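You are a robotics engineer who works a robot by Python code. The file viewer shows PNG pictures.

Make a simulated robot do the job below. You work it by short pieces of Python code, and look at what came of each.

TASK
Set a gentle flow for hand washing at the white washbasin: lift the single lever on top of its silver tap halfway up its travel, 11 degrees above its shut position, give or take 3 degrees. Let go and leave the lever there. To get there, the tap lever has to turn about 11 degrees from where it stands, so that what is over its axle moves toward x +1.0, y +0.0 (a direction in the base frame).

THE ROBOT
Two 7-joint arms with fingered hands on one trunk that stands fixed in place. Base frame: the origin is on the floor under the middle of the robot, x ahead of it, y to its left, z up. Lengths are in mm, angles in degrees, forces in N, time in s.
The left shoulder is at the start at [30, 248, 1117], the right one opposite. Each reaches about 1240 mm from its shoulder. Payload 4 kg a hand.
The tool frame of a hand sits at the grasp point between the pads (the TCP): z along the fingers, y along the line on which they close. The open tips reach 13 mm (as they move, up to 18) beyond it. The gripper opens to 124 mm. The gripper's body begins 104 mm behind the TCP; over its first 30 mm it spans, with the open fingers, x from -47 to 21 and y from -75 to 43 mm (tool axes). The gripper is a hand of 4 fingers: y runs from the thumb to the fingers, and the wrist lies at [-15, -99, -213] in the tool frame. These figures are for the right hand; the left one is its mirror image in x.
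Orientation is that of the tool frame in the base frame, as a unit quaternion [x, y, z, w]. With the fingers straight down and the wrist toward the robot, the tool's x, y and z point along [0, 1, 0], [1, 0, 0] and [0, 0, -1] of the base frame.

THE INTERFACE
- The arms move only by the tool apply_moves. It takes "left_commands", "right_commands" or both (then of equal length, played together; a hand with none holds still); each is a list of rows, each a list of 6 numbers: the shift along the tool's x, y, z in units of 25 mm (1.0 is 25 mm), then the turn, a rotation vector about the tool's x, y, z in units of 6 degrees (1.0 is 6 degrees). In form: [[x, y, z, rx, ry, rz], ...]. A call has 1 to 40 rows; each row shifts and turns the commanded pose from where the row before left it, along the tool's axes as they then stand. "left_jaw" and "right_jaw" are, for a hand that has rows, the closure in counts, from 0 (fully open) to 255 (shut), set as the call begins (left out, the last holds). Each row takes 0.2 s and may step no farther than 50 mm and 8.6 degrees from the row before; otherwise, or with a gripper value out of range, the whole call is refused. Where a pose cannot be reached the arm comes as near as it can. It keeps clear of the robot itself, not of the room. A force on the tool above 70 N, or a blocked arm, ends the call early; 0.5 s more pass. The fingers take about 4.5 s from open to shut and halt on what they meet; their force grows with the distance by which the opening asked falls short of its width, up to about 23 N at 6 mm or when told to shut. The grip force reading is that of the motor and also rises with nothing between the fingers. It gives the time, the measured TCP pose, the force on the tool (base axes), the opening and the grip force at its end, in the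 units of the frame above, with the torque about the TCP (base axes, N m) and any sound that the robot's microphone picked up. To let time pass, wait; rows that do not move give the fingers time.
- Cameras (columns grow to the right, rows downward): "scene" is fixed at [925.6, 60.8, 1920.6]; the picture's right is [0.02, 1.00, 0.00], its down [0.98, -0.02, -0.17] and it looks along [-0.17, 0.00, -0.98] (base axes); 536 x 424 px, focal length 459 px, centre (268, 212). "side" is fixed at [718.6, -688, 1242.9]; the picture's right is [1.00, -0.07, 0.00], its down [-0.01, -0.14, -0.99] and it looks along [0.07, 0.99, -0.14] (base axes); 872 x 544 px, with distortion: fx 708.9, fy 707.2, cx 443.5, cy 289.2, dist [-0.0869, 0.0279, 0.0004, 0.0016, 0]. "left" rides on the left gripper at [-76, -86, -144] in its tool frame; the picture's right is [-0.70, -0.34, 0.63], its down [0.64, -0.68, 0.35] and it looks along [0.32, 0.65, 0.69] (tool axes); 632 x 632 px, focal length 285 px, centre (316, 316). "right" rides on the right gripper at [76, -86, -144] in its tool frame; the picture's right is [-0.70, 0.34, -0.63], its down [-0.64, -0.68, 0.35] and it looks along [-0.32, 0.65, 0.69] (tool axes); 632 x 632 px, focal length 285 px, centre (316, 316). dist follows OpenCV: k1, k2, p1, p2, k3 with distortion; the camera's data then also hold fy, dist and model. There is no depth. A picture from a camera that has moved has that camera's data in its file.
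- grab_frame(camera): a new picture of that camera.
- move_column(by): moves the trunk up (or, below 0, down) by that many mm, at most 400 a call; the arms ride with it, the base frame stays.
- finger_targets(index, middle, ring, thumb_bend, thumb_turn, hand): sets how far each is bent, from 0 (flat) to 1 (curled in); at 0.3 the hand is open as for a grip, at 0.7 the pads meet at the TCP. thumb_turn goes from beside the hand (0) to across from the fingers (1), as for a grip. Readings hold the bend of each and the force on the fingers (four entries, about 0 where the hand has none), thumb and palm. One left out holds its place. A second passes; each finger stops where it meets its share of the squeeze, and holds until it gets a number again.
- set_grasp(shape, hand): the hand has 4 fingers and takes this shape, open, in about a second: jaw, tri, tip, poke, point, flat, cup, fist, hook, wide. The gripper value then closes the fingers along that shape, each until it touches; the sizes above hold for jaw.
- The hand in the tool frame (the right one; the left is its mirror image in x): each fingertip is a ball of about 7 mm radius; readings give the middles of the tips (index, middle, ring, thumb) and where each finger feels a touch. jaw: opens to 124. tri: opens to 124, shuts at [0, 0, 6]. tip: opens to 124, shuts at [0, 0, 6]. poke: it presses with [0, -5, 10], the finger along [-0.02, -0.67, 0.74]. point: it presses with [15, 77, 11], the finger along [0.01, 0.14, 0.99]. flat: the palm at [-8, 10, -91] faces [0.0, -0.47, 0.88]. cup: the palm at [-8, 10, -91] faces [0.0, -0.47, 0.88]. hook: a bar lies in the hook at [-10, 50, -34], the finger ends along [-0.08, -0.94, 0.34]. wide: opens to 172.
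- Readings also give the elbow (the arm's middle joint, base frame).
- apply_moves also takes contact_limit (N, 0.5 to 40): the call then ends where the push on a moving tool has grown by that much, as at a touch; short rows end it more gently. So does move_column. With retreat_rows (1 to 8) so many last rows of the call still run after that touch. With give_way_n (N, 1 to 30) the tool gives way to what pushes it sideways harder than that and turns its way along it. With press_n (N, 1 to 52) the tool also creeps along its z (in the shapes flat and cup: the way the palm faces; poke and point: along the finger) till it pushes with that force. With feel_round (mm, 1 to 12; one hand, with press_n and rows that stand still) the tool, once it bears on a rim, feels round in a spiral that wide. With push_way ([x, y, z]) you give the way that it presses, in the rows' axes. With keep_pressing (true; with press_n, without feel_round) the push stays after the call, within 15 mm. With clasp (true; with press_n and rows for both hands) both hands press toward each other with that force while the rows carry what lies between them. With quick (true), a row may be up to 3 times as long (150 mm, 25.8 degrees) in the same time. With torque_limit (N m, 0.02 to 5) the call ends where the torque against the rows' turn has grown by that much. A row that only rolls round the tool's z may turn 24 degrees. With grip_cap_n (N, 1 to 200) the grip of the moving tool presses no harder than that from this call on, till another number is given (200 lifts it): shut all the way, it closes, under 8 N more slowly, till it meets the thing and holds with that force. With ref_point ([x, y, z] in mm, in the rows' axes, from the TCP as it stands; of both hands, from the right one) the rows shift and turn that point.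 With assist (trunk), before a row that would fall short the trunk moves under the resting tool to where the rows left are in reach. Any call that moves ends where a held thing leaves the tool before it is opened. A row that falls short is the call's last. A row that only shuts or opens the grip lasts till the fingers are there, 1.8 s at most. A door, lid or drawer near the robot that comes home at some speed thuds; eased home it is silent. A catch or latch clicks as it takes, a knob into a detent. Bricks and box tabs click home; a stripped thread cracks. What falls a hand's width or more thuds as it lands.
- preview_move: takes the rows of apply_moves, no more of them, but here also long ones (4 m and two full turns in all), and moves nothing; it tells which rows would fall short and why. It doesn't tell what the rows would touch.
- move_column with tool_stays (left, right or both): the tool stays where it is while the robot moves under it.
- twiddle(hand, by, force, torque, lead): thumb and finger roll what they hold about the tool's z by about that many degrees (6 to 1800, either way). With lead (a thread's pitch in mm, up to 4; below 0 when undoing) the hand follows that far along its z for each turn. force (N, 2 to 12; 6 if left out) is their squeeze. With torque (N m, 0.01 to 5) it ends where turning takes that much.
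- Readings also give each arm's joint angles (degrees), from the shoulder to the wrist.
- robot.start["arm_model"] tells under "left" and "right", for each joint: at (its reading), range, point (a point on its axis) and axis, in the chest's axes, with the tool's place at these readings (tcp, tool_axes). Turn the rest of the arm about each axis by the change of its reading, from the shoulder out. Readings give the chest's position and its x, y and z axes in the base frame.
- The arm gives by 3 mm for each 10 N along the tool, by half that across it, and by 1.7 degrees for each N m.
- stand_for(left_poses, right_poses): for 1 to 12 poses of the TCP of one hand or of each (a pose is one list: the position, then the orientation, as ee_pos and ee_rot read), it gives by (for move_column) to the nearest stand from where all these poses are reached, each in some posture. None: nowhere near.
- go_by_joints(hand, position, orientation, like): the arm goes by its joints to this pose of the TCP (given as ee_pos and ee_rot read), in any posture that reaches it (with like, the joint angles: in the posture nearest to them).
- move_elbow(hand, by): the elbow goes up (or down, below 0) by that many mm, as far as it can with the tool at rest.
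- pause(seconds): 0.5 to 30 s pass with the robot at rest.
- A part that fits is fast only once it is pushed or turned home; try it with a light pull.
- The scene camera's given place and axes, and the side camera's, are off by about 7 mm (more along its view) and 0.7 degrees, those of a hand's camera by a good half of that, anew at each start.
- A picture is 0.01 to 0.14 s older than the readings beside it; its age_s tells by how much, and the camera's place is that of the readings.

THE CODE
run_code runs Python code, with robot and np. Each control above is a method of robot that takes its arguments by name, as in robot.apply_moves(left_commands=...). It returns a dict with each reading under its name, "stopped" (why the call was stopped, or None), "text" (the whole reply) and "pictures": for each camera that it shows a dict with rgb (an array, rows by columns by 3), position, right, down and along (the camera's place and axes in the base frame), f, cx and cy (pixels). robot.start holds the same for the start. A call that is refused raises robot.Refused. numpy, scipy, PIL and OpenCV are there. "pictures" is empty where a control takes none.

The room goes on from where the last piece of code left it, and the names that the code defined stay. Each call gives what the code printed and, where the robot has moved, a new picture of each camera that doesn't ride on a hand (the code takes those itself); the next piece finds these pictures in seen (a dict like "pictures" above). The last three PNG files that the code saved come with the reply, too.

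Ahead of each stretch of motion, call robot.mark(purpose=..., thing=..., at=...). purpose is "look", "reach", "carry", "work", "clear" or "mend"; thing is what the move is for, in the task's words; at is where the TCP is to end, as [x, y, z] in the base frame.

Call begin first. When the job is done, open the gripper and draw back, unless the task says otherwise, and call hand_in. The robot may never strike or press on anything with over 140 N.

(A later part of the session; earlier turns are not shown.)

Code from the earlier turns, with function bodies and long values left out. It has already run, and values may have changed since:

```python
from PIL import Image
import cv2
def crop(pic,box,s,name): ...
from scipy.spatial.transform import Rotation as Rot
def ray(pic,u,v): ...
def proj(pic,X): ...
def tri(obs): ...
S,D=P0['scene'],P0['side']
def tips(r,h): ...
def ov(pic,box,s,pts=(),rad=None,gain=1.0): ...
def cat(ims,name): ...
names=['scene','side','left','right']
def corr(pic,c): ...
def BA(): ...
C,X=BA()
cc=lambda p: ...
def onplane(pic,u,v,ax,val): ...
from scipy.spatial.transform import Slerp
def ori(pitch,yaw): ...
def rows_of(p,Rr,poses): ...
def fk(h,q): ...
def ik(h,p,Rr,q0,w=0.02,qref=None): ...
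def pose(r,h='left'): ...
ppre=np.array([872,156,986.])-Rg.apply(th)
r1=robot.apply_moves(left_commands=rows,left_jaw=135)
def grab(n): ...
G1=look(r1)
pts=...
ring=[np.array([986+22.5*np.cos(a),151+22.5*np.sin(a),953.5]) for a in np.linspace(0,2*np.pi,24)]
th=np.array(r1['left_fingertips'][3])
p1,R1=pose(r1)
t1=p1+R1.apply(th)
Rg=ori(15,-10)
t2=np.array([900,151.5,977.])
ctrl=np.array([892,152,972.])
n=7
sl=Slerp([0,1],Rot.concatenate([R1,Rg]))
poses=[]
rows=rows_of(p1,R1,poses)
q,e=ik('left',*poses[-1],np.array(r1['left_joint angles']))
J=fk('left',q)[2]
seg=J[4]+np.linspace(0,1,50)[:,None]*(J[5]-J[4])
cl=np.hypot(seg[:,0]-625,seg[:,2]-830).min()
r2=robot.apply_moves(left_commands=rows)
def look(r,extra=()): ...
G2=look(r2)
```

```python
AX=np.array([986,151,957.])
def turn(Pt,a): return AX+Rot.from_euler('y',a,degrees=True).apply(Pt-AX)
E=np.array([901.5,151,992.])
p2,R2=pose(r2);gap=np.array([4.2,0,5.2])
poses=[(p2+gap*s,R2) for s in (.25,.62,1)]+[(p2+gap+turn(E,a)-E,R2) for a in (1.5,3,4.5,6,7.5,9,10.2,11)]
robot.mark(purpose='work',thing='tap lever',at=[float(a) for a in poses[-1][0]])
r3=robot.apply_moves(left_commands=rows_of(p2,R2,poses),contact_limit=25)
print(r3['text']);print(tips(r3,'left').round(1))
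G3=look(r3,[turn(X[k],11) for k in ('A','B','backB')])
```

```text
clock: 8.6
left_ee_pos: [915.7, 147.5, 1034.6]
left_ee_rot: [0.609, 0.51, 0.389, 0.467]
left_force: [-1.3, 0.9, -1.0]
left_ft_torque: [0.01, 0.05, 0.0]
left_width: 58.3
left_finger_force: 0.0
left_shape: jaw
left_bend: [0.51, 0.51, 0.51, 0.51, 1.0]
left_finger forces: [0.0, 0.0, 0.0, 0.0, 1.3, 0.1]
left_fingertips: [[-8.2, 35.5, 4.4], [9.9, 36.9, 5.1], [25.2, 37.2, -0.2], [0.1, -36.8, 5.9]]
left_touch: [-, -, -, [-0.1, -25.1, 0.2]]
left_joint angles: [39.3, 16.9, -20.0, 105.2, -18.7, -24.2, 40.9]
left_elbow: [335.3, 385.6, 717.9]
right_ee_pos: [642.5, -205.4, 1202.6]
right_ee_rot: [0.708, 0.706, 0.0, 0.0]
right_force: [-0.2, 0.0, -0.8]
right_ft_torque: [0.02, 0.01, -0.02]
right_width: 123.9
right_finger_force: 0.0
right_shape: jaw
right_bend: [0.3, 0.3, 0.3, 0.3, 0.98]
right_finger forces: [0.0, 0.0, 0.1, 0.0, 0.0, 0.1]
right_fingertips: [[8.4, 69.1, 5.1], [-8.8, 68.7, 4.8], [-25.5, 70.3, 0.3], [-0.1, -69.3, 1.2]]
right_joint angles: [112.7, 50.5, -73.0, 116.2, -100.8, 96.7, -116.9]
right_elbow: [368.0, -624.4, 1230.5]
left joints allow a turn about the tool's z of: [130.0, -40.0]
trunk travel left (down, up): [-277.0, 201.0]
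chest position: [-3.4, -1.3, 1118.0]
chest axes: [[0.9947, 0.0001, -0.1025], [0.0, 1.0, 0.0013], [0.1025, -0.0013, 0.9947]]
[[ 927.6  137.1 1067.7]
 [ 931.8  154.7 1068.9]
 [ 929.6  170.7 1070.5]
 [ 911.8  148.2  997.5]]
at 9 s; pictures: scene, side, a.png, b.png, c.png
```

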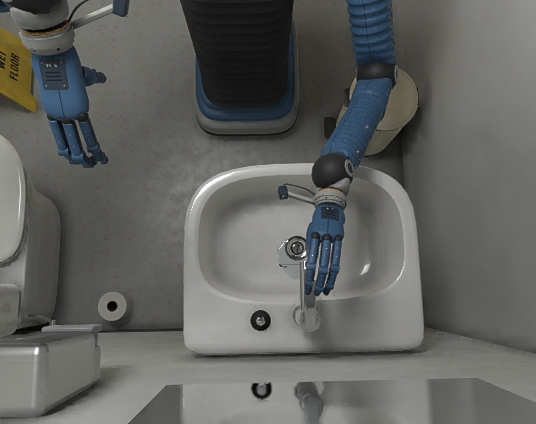

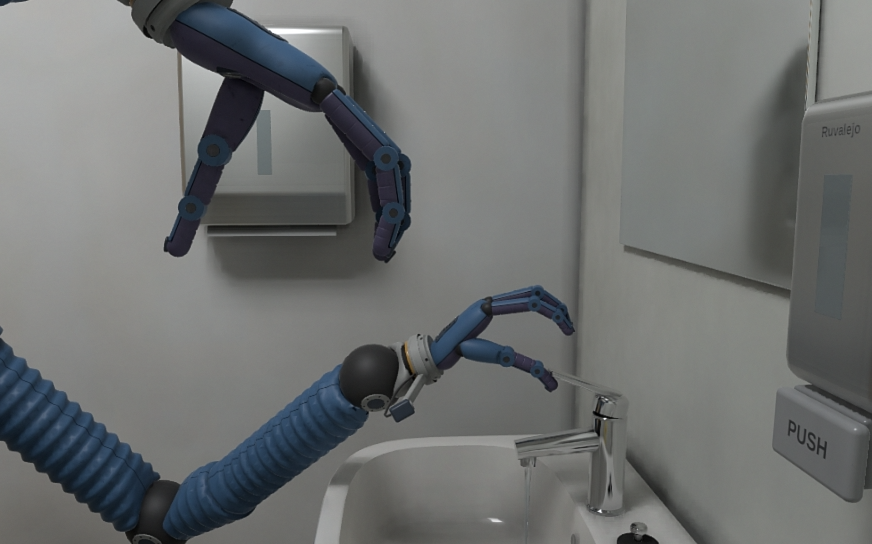

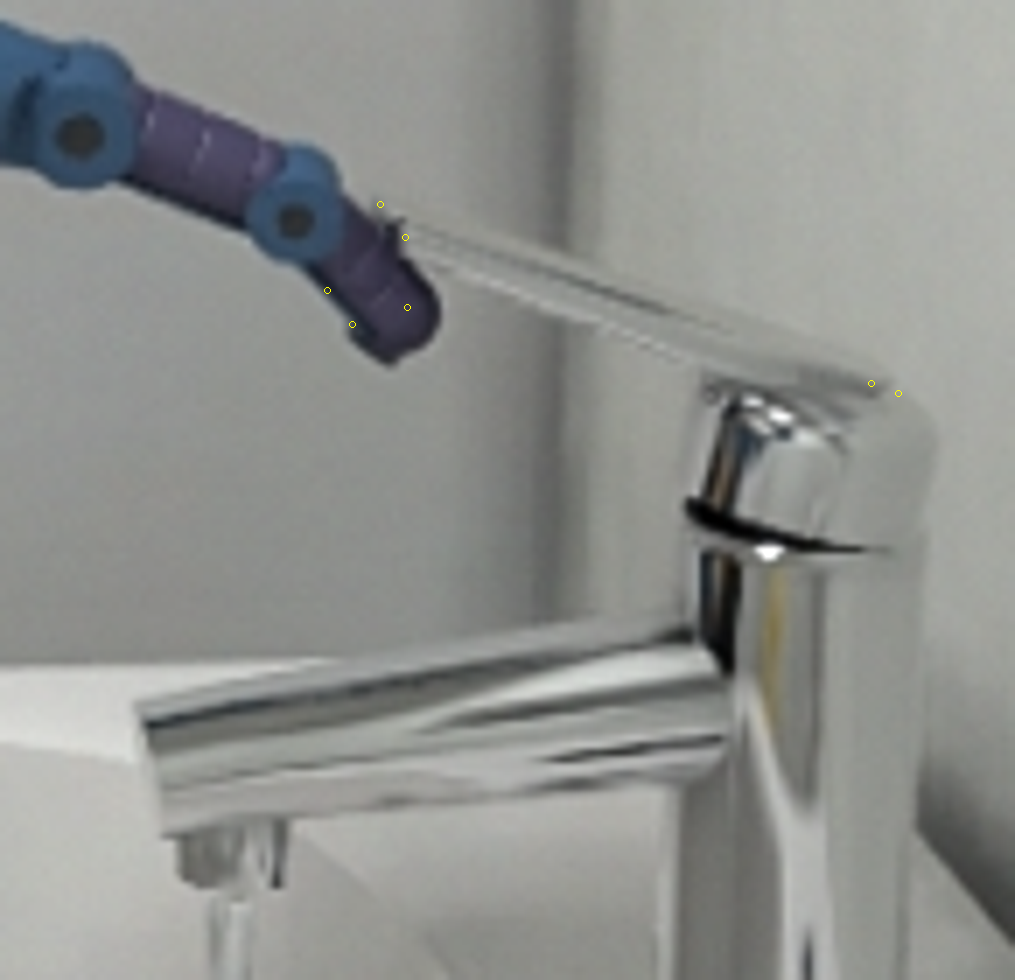

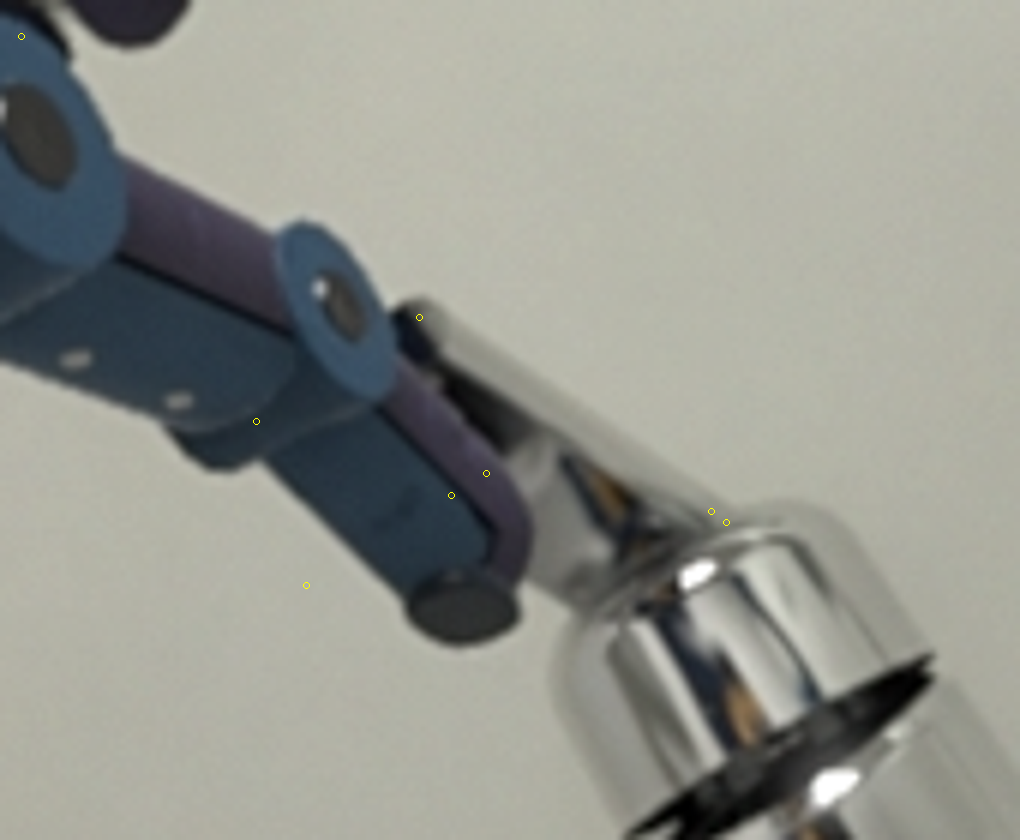

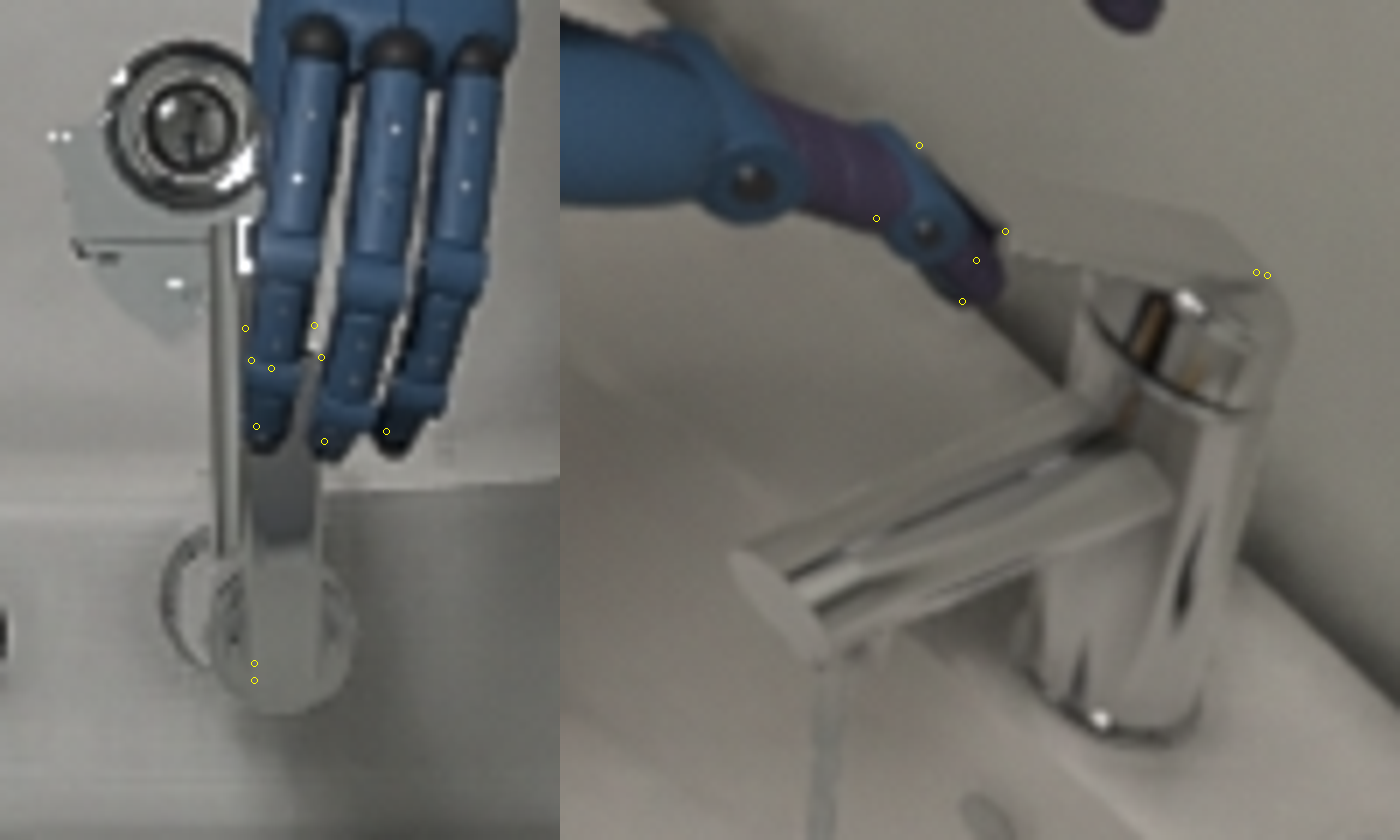

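```python
def rect(pic,a=0,y=141.3,s=8):
    xs=np.arange(885,1020,1/s);zs=np.arange(1020,945,-1/s)
    xx,zz=np.meshgrid(xs,zs);Pw=turn(np.stack([xx.ravel(),np.full(xx.size,y),zz.ravel()],1),a)
    uv=proj(cc(pic),Pw).reshape(*xx.shape,2).astype('float32')-.5
    return cv2.remap(pic['rgb'].astype('float32'),uv[...,0],uv[...,1],cv2.INTER_CUBIC)
def show(ims,name):
    o=np.vstack([np.clip((i-60)*2.6,0,255) for i in ims]).astype('uint8');Image.fromarray(o).save(name)
show([rect(D),rect(G2['side'])],'a.png')
show([rect(G3['side']),rect(G3['side'],11)],'b.png')
def slope(pic,a):
    g=cv2.GaussianBlur(rect(pic,a).mean(2),(0,0),3);gy=np.gradient(g,axis=0)
    xs=np.arange(915,957,.5);best=[]
    for ang in np.arange(5,17,.1):
        for z in np.arange(982,988,.1):
            zz=z-(xs-936)*np.tan(np.radians(ang))
            best.append((gy[((1020-zz)*8).round().astype(int),((xs-885)*8).astype(int)].mean(),ang+a,z))
    return np.round(min(best),2)
print(slope(D,0),slope(G1['side'],0),slope(G2['side'],0),slope(G3['side'],11))
```

```text
[ -1.98  11.1  985.4 ] [ -1.23   9.2  985.9 ] [ -1.24   9.2  985.9 ] [ -1.38  21.3  986.9 ]
at 9 s; pictures: a.png, b.png
```

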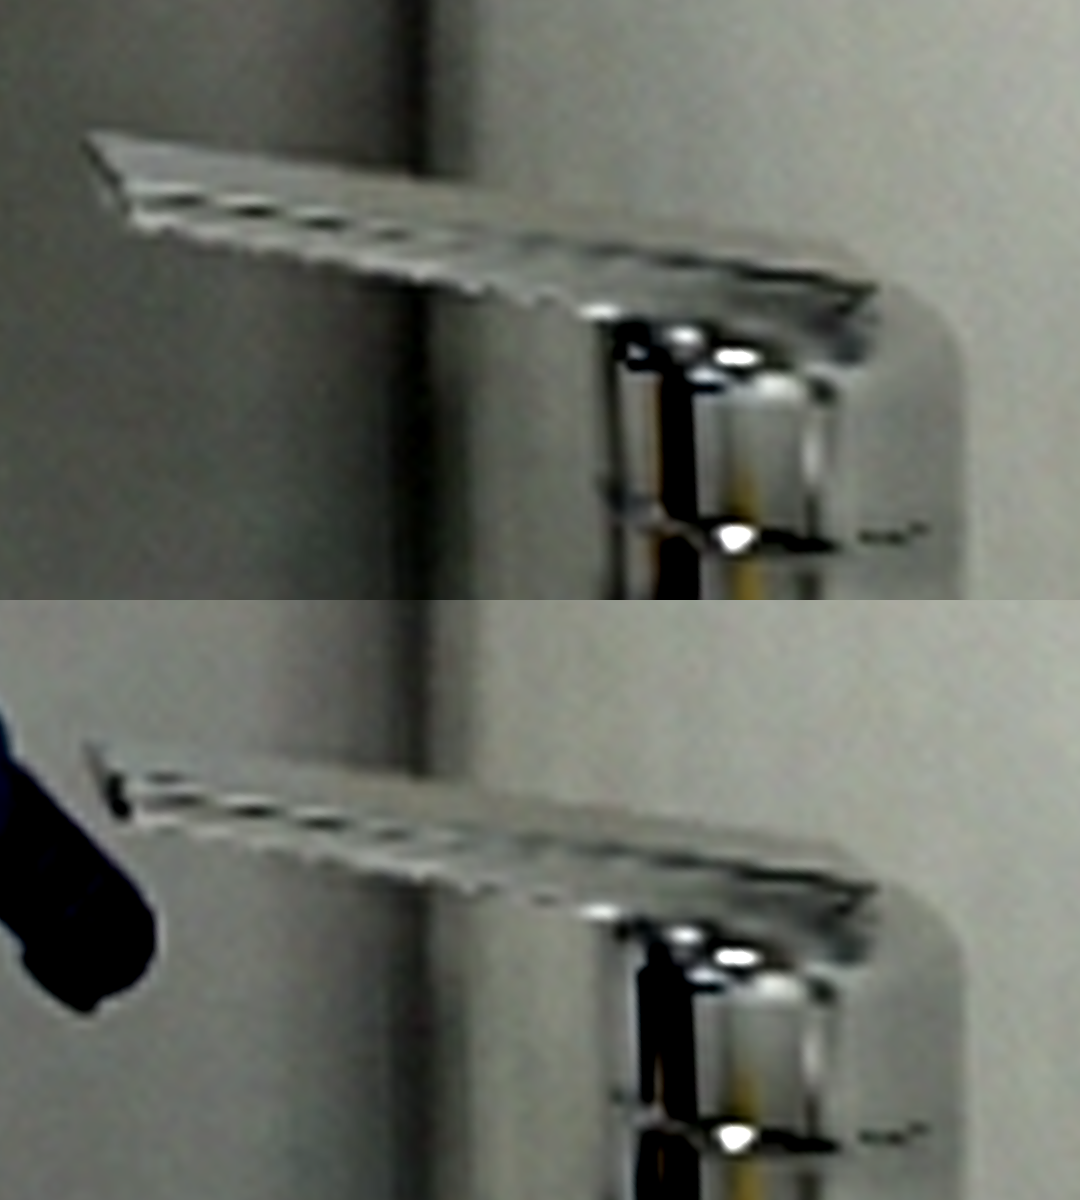

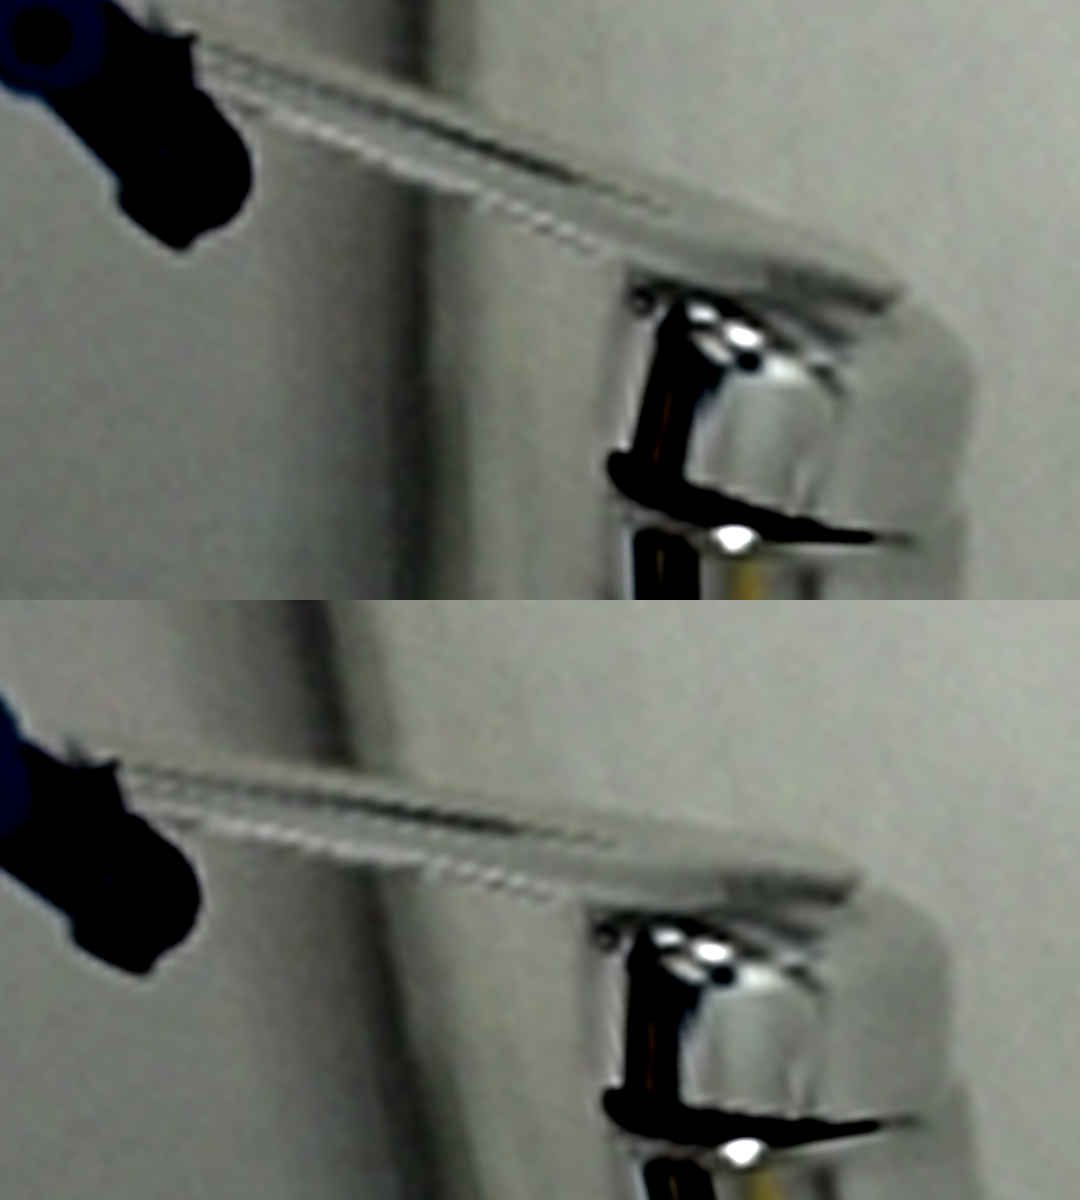

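```python
def edge_ang(pic,a,b,org=(280,350),s=6):
    d1=ray(cc(pic),org[0]+a[0]/s,org[1]+a[1]/s)[1];d2=ray(cc(pic),org[0]+b[0]/s,org[1]+b[1]/s)[1]
    v=np.cross(np.cross(d1,d2),[0,1,0]);return np.degrees(np.arctan(-v[2]/v[0]))
print(edge_ang(G2['left'],(420,268),(655,372)),edge_ang(G3['left'],(428,297),(725,517)))
print(edge_ang(G2['left'],(440,320),(625,392)),edge_ang(G3['left'],(443,355),(690,535)))
cat([ov(G2['left'],(335,385,415,455),9,gain=1.4),ov(G3['left'],(335,385,415,455),9,gain=1.4)],'a.png')
cat([ov(G2['right'],(75,65,160,135),9,gain=1.6),ov(G3['right'],(75,65,160,135),9,gain=1.6)],'b.png')
```

```text
8.84783256974033 22.359867618422662
8.97095162132171 23.667081384637935
at 9 s; pictures: a.png, b.png
```

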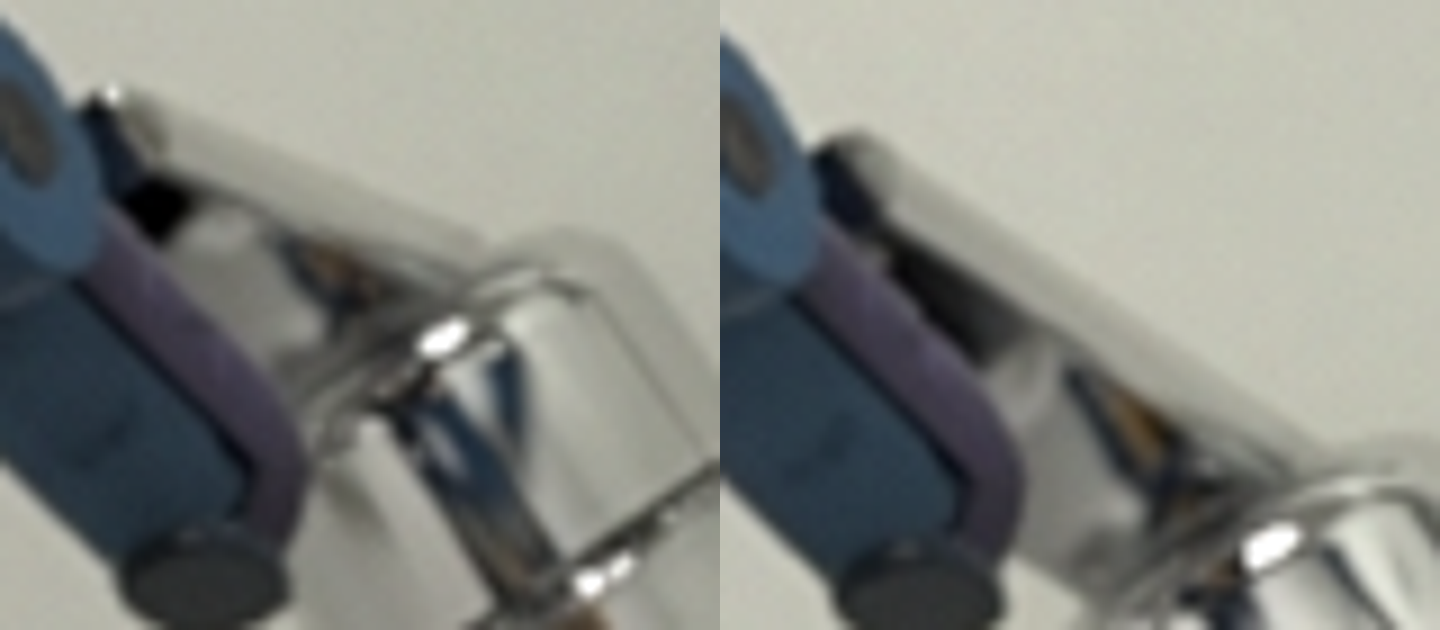

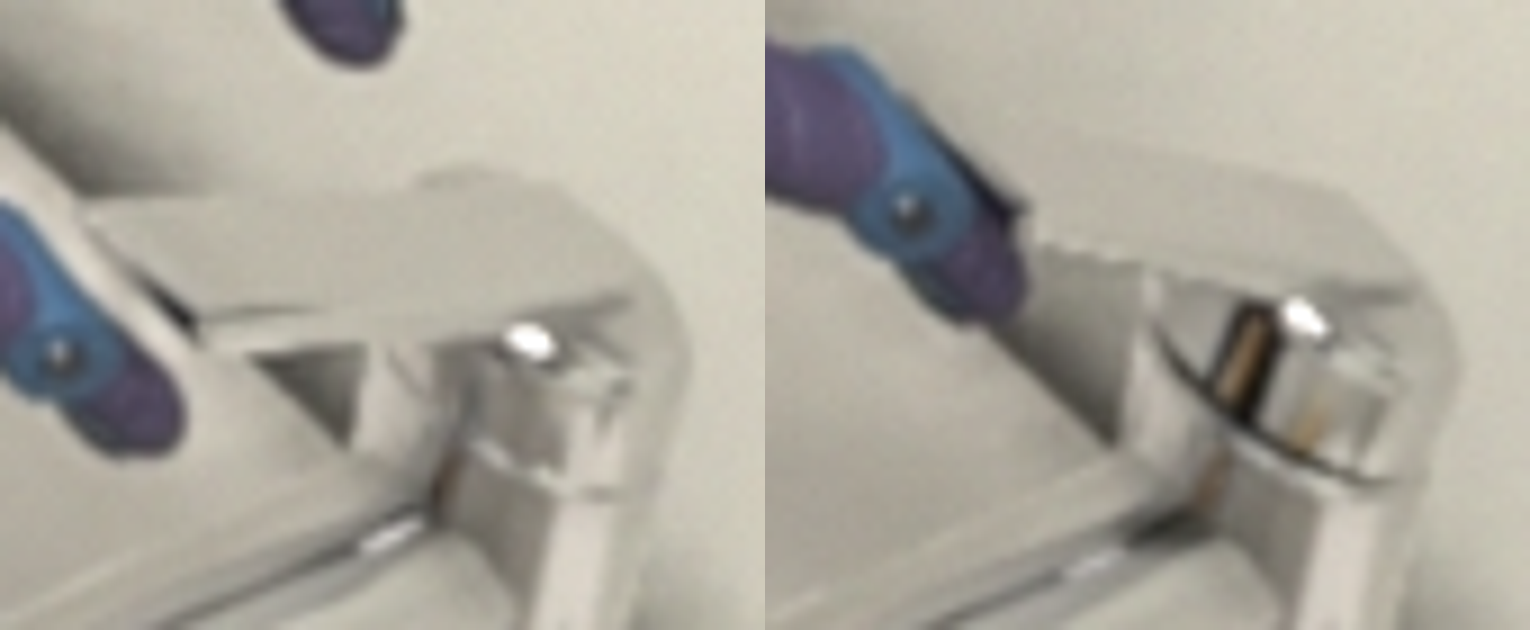

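```python
from scipy.ndimage import map_coordinates,gaussian_filter
def fit_edge(pic,a,b,org,s,sign,rng=2.0):
    a=np.array(org)+np.array(a)/s;b=np.array(org)+np.array(b)/s
    g=gaussian_filter(pic['rgb'].astype(float).mean(2),.6);d=(b-a)/np.linalg.norm(b-a);nrm=np.array([-d[1],d[0]])
    t=np.linspace(0,1,80)[:,None];best=(-1e9,)
    for oa in np.arange(-rng,rng,.1):
        for ob in np.arange(-rng,rng,.1):
            A=a+oa*nrm;B=b+ob*nrm;p=A+(B-A)*t-.5
            v=sign*(map_coordinates(g,(p+.6*nrm).T[::-1],order=1)-map_coordinates(g,(p-.6*nrm).T[::-1],order=1))
            sc=np.mean(np.sign(v)*np.sqrt(np.abs(v)))
            if sc>best[0]:best=(sc,A,B,oa,ob)
    return round(edge_ang(pic,best[1],best[2],(0,0),1),2),round(best[0],2),round(best[3],1),round(best[4],1)
print('left top',fit_edge(G2['left'],(175,106),(450,225),(335,385),9,-1),fit_edge(G3['left'],(200,168),(560,417),(335,385),9,-1))
print('right top',fit_edge(G3['right'],(280,118),(530,180),(75,65),9,-1,1.5),fit_edge(G2['right'],(100,200),(260,195),(75,65),9,1,1.5))
print('right corner',edge_ang(G2['right'],(198,325),(635,292),(75,65),9),edge_ang(G3['right'],(262,212),(650,290),(75,65),9))
print(onplane(G2['right'],75+198/9,65+325/9,1,139),onplane(G3['right'],75+262/9,65+212/9,1,139))
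print(onplane(G2['left'],335+120/9,385+90/9,1,139.5),onplane(G3['left'],335+132/9,385+132/9,1,139.5))
```

```text
left top (np.float64(7.99), np.float64(2.9), np.float64(0.2), np.float64(-0.4)) (np.float64(19.22), np.float64(3.08), np.float64(0.4), np.float64(-0.2))
right top (np.float64(19.11), np.float64(1.78), np.float64(0.5), np.float64(-0.2)) (np.float64(9.4), np.float64(3.11), np.float64(-0.1), np.float64(0.1))
right corner 8.89947639884443 19.982793082379168
[897.7 139.  998.1] [ 906.5  139.  1015.1]
[905.1 139.5 998.3] [ 906.1  139.5 1013.2]
at 9 s; pictures: none, as the robot has not moved
```

```python
p3,R3=pose(r3);Rg=ori(28,-10)
pe=p3+np.array([-125,35,45]);ctrl=p3+np.array([-70,8,-8])
n=12;sl=Slerp([0,1],Rot.concatenate([R3,Rg]));poses=[]
for i in range(1,n+1):
    t=i/n;s=t*t*(3-2*t)
    poses.append(((1-s)**2*p3+2*s*(1-s)*ctrl+s*s*pe,sl(s)))
rows=rows_of(p3,R3,poses)
pv=robot.preview_move(left_commands=rows)['text'];print(pv);assert 'every row' in pv
robot.mark(purpose='clear',thing='tap lever',at=[float(a) for a in pe])
r4=robot.apply_moves(left_commands=rows,left_jaw=0)
print(r4['text'])
G4={n:grab(n) for n in names}
show([rect(G3['side']),rect(G4['side'])],'a.png')
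ov(G4['left'],(300,300,520,520),4,gain=1.3).save('b.png')
cat([ov(S,(270,230,350,350),7),ov(G4['scene'],(270,230,350,350),7)],'c.png')
print(slope(G4['side'],11))
```

```text
every row is in reach
left fingertips at the last pose, as now bent (base frame): [[810.0, 173.0, 1108.0], [813.0, 190.0, 1108.0], [812.0, 206.0, 1111.0], [778.0, 187.0, 1042.0]]
clock: 14.7
left_ee_pos: [790.2, 184.3, 1078.0]
left_ee_rot: [0.656, 0.55, 0.333, 0.395]
left_force: [0.1, 0.0, 0.1]
left_ft_torque: [0.01, 0.02, 0.0]
left_width: 123.8
left_finger_force: 0.1
left_shape: jaw
left_bend: [0.3, 0.3, 0.3, 0.3, 0.98]
left_finger forces: [0.0, 0.0, 0.0, 0.0, 0.0, 0.0]
left_fingertips: [[-7.9, 69.0, 4.8], [9.1, 69.3, 4.5], [27.1, 69.3, 0.1], [0.3, -68.9, 0.7]]
left_joint angles: [41.0, 30.6, -22.2, 125.1, 0.2, -51.4, 37.6]
left_elbow: [318.7, 500.7, 765.3]
right_ee_pos: [642.6, -205.0, 1202.6]
right_ee_rot: [0.708, 0.706, 0.0, 0.0]
right_force: [0.3, 0.3, 0.9]
right_ft_torque: [0.03, 0.01, -0.01]
right_width: 123.9
right_finger_force: 0.0
right_shape: jaw
right_bend: [0.3, 0.3, 0.3, 0.3, 0.98]
right_finger forces: [0.0, 0.0, 0.0, 0.1, 0.1, 0.0]
right_fingertips: [[8.4, 69.1, 5.1], [-8.8, 68.7, 4.8], [-25.5, 70.3, 0.3], [-0.1, -69.3, 1.2]]
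right_joint angles: [112.7, 50.6, -72.9, 116.1, -100.8, 96.7, -116.9]
right_elbow: [368.0, -624.4, 1230.5]
left joints allow a turn about the tool's z of: [290.0, -80.0]
trunk travel left (down, up): [-277.0, 201.0]
chest position: [-3.6, -0.6, 1117.7]
chest axes: [[0.9947, 0.0001, -0.1025], [0.0, 1.0, 0.0006], [0.1025, -0.0006, 0.9947]]
[ -1.26  20.9  986.7 ]
at 15 s; pictures: scene, side, a.png, b.png, c.png
```

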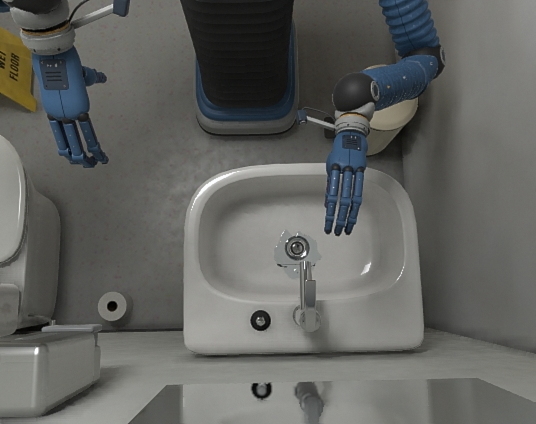

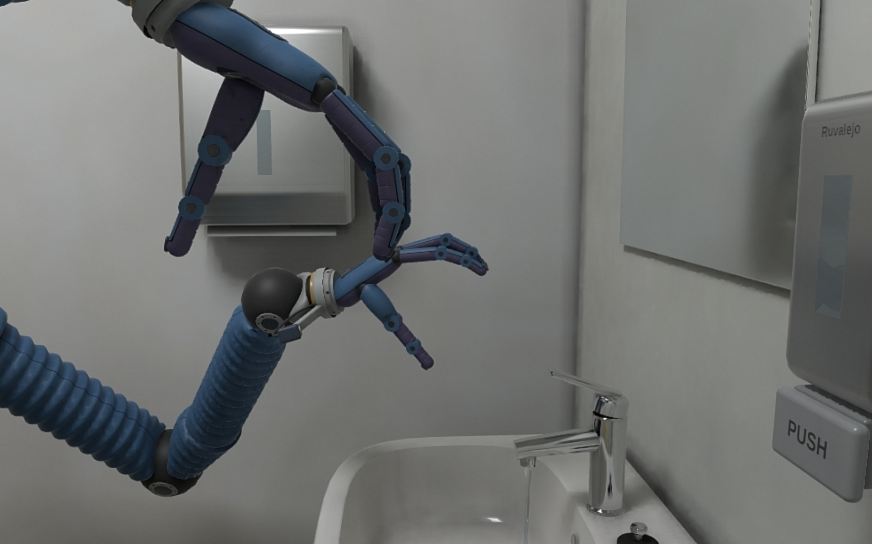

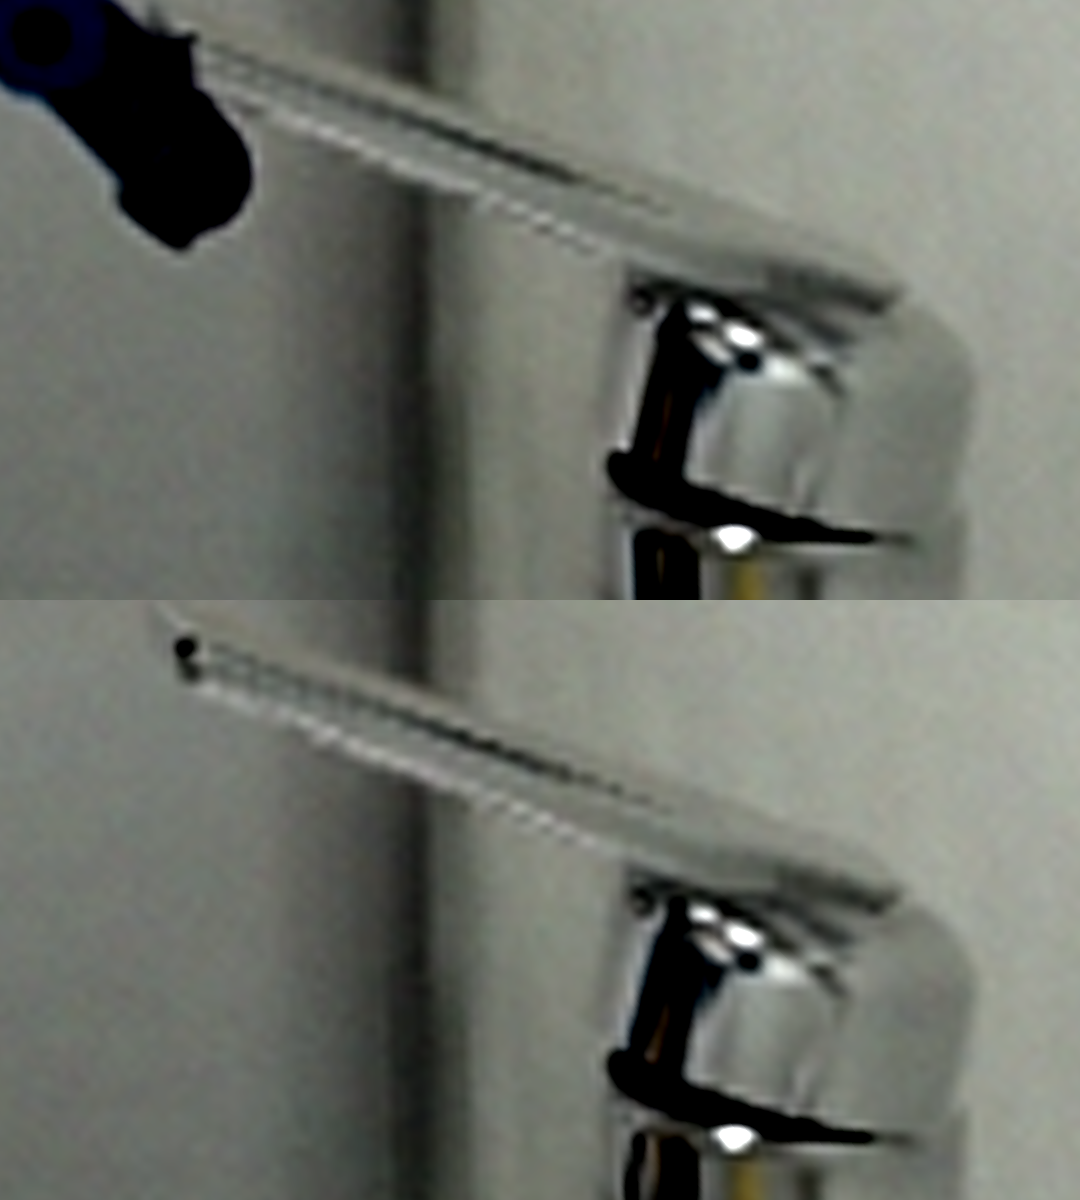

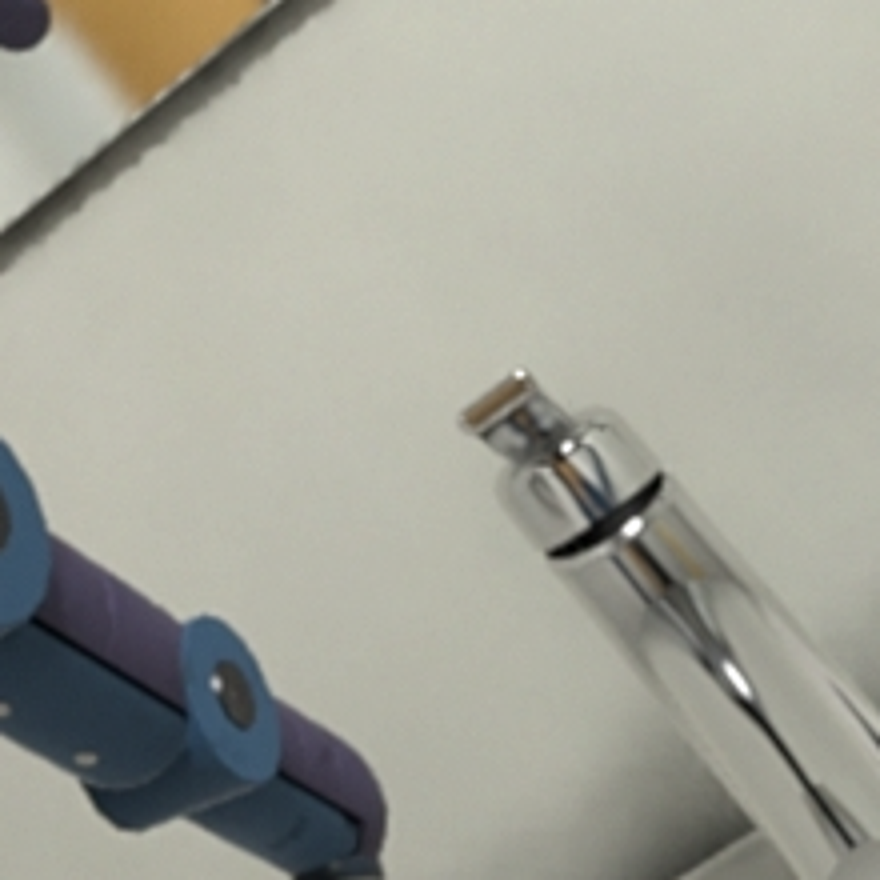

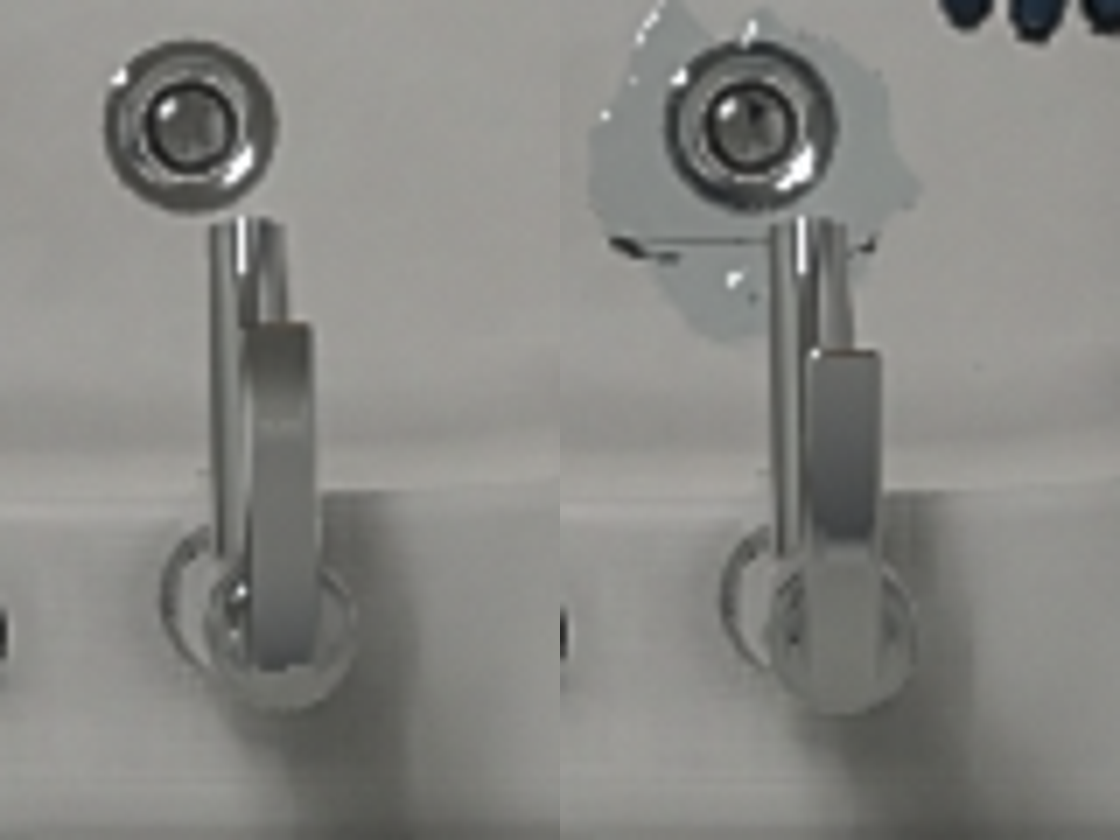

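Request:
hand_in()

```text
Handed in.
```

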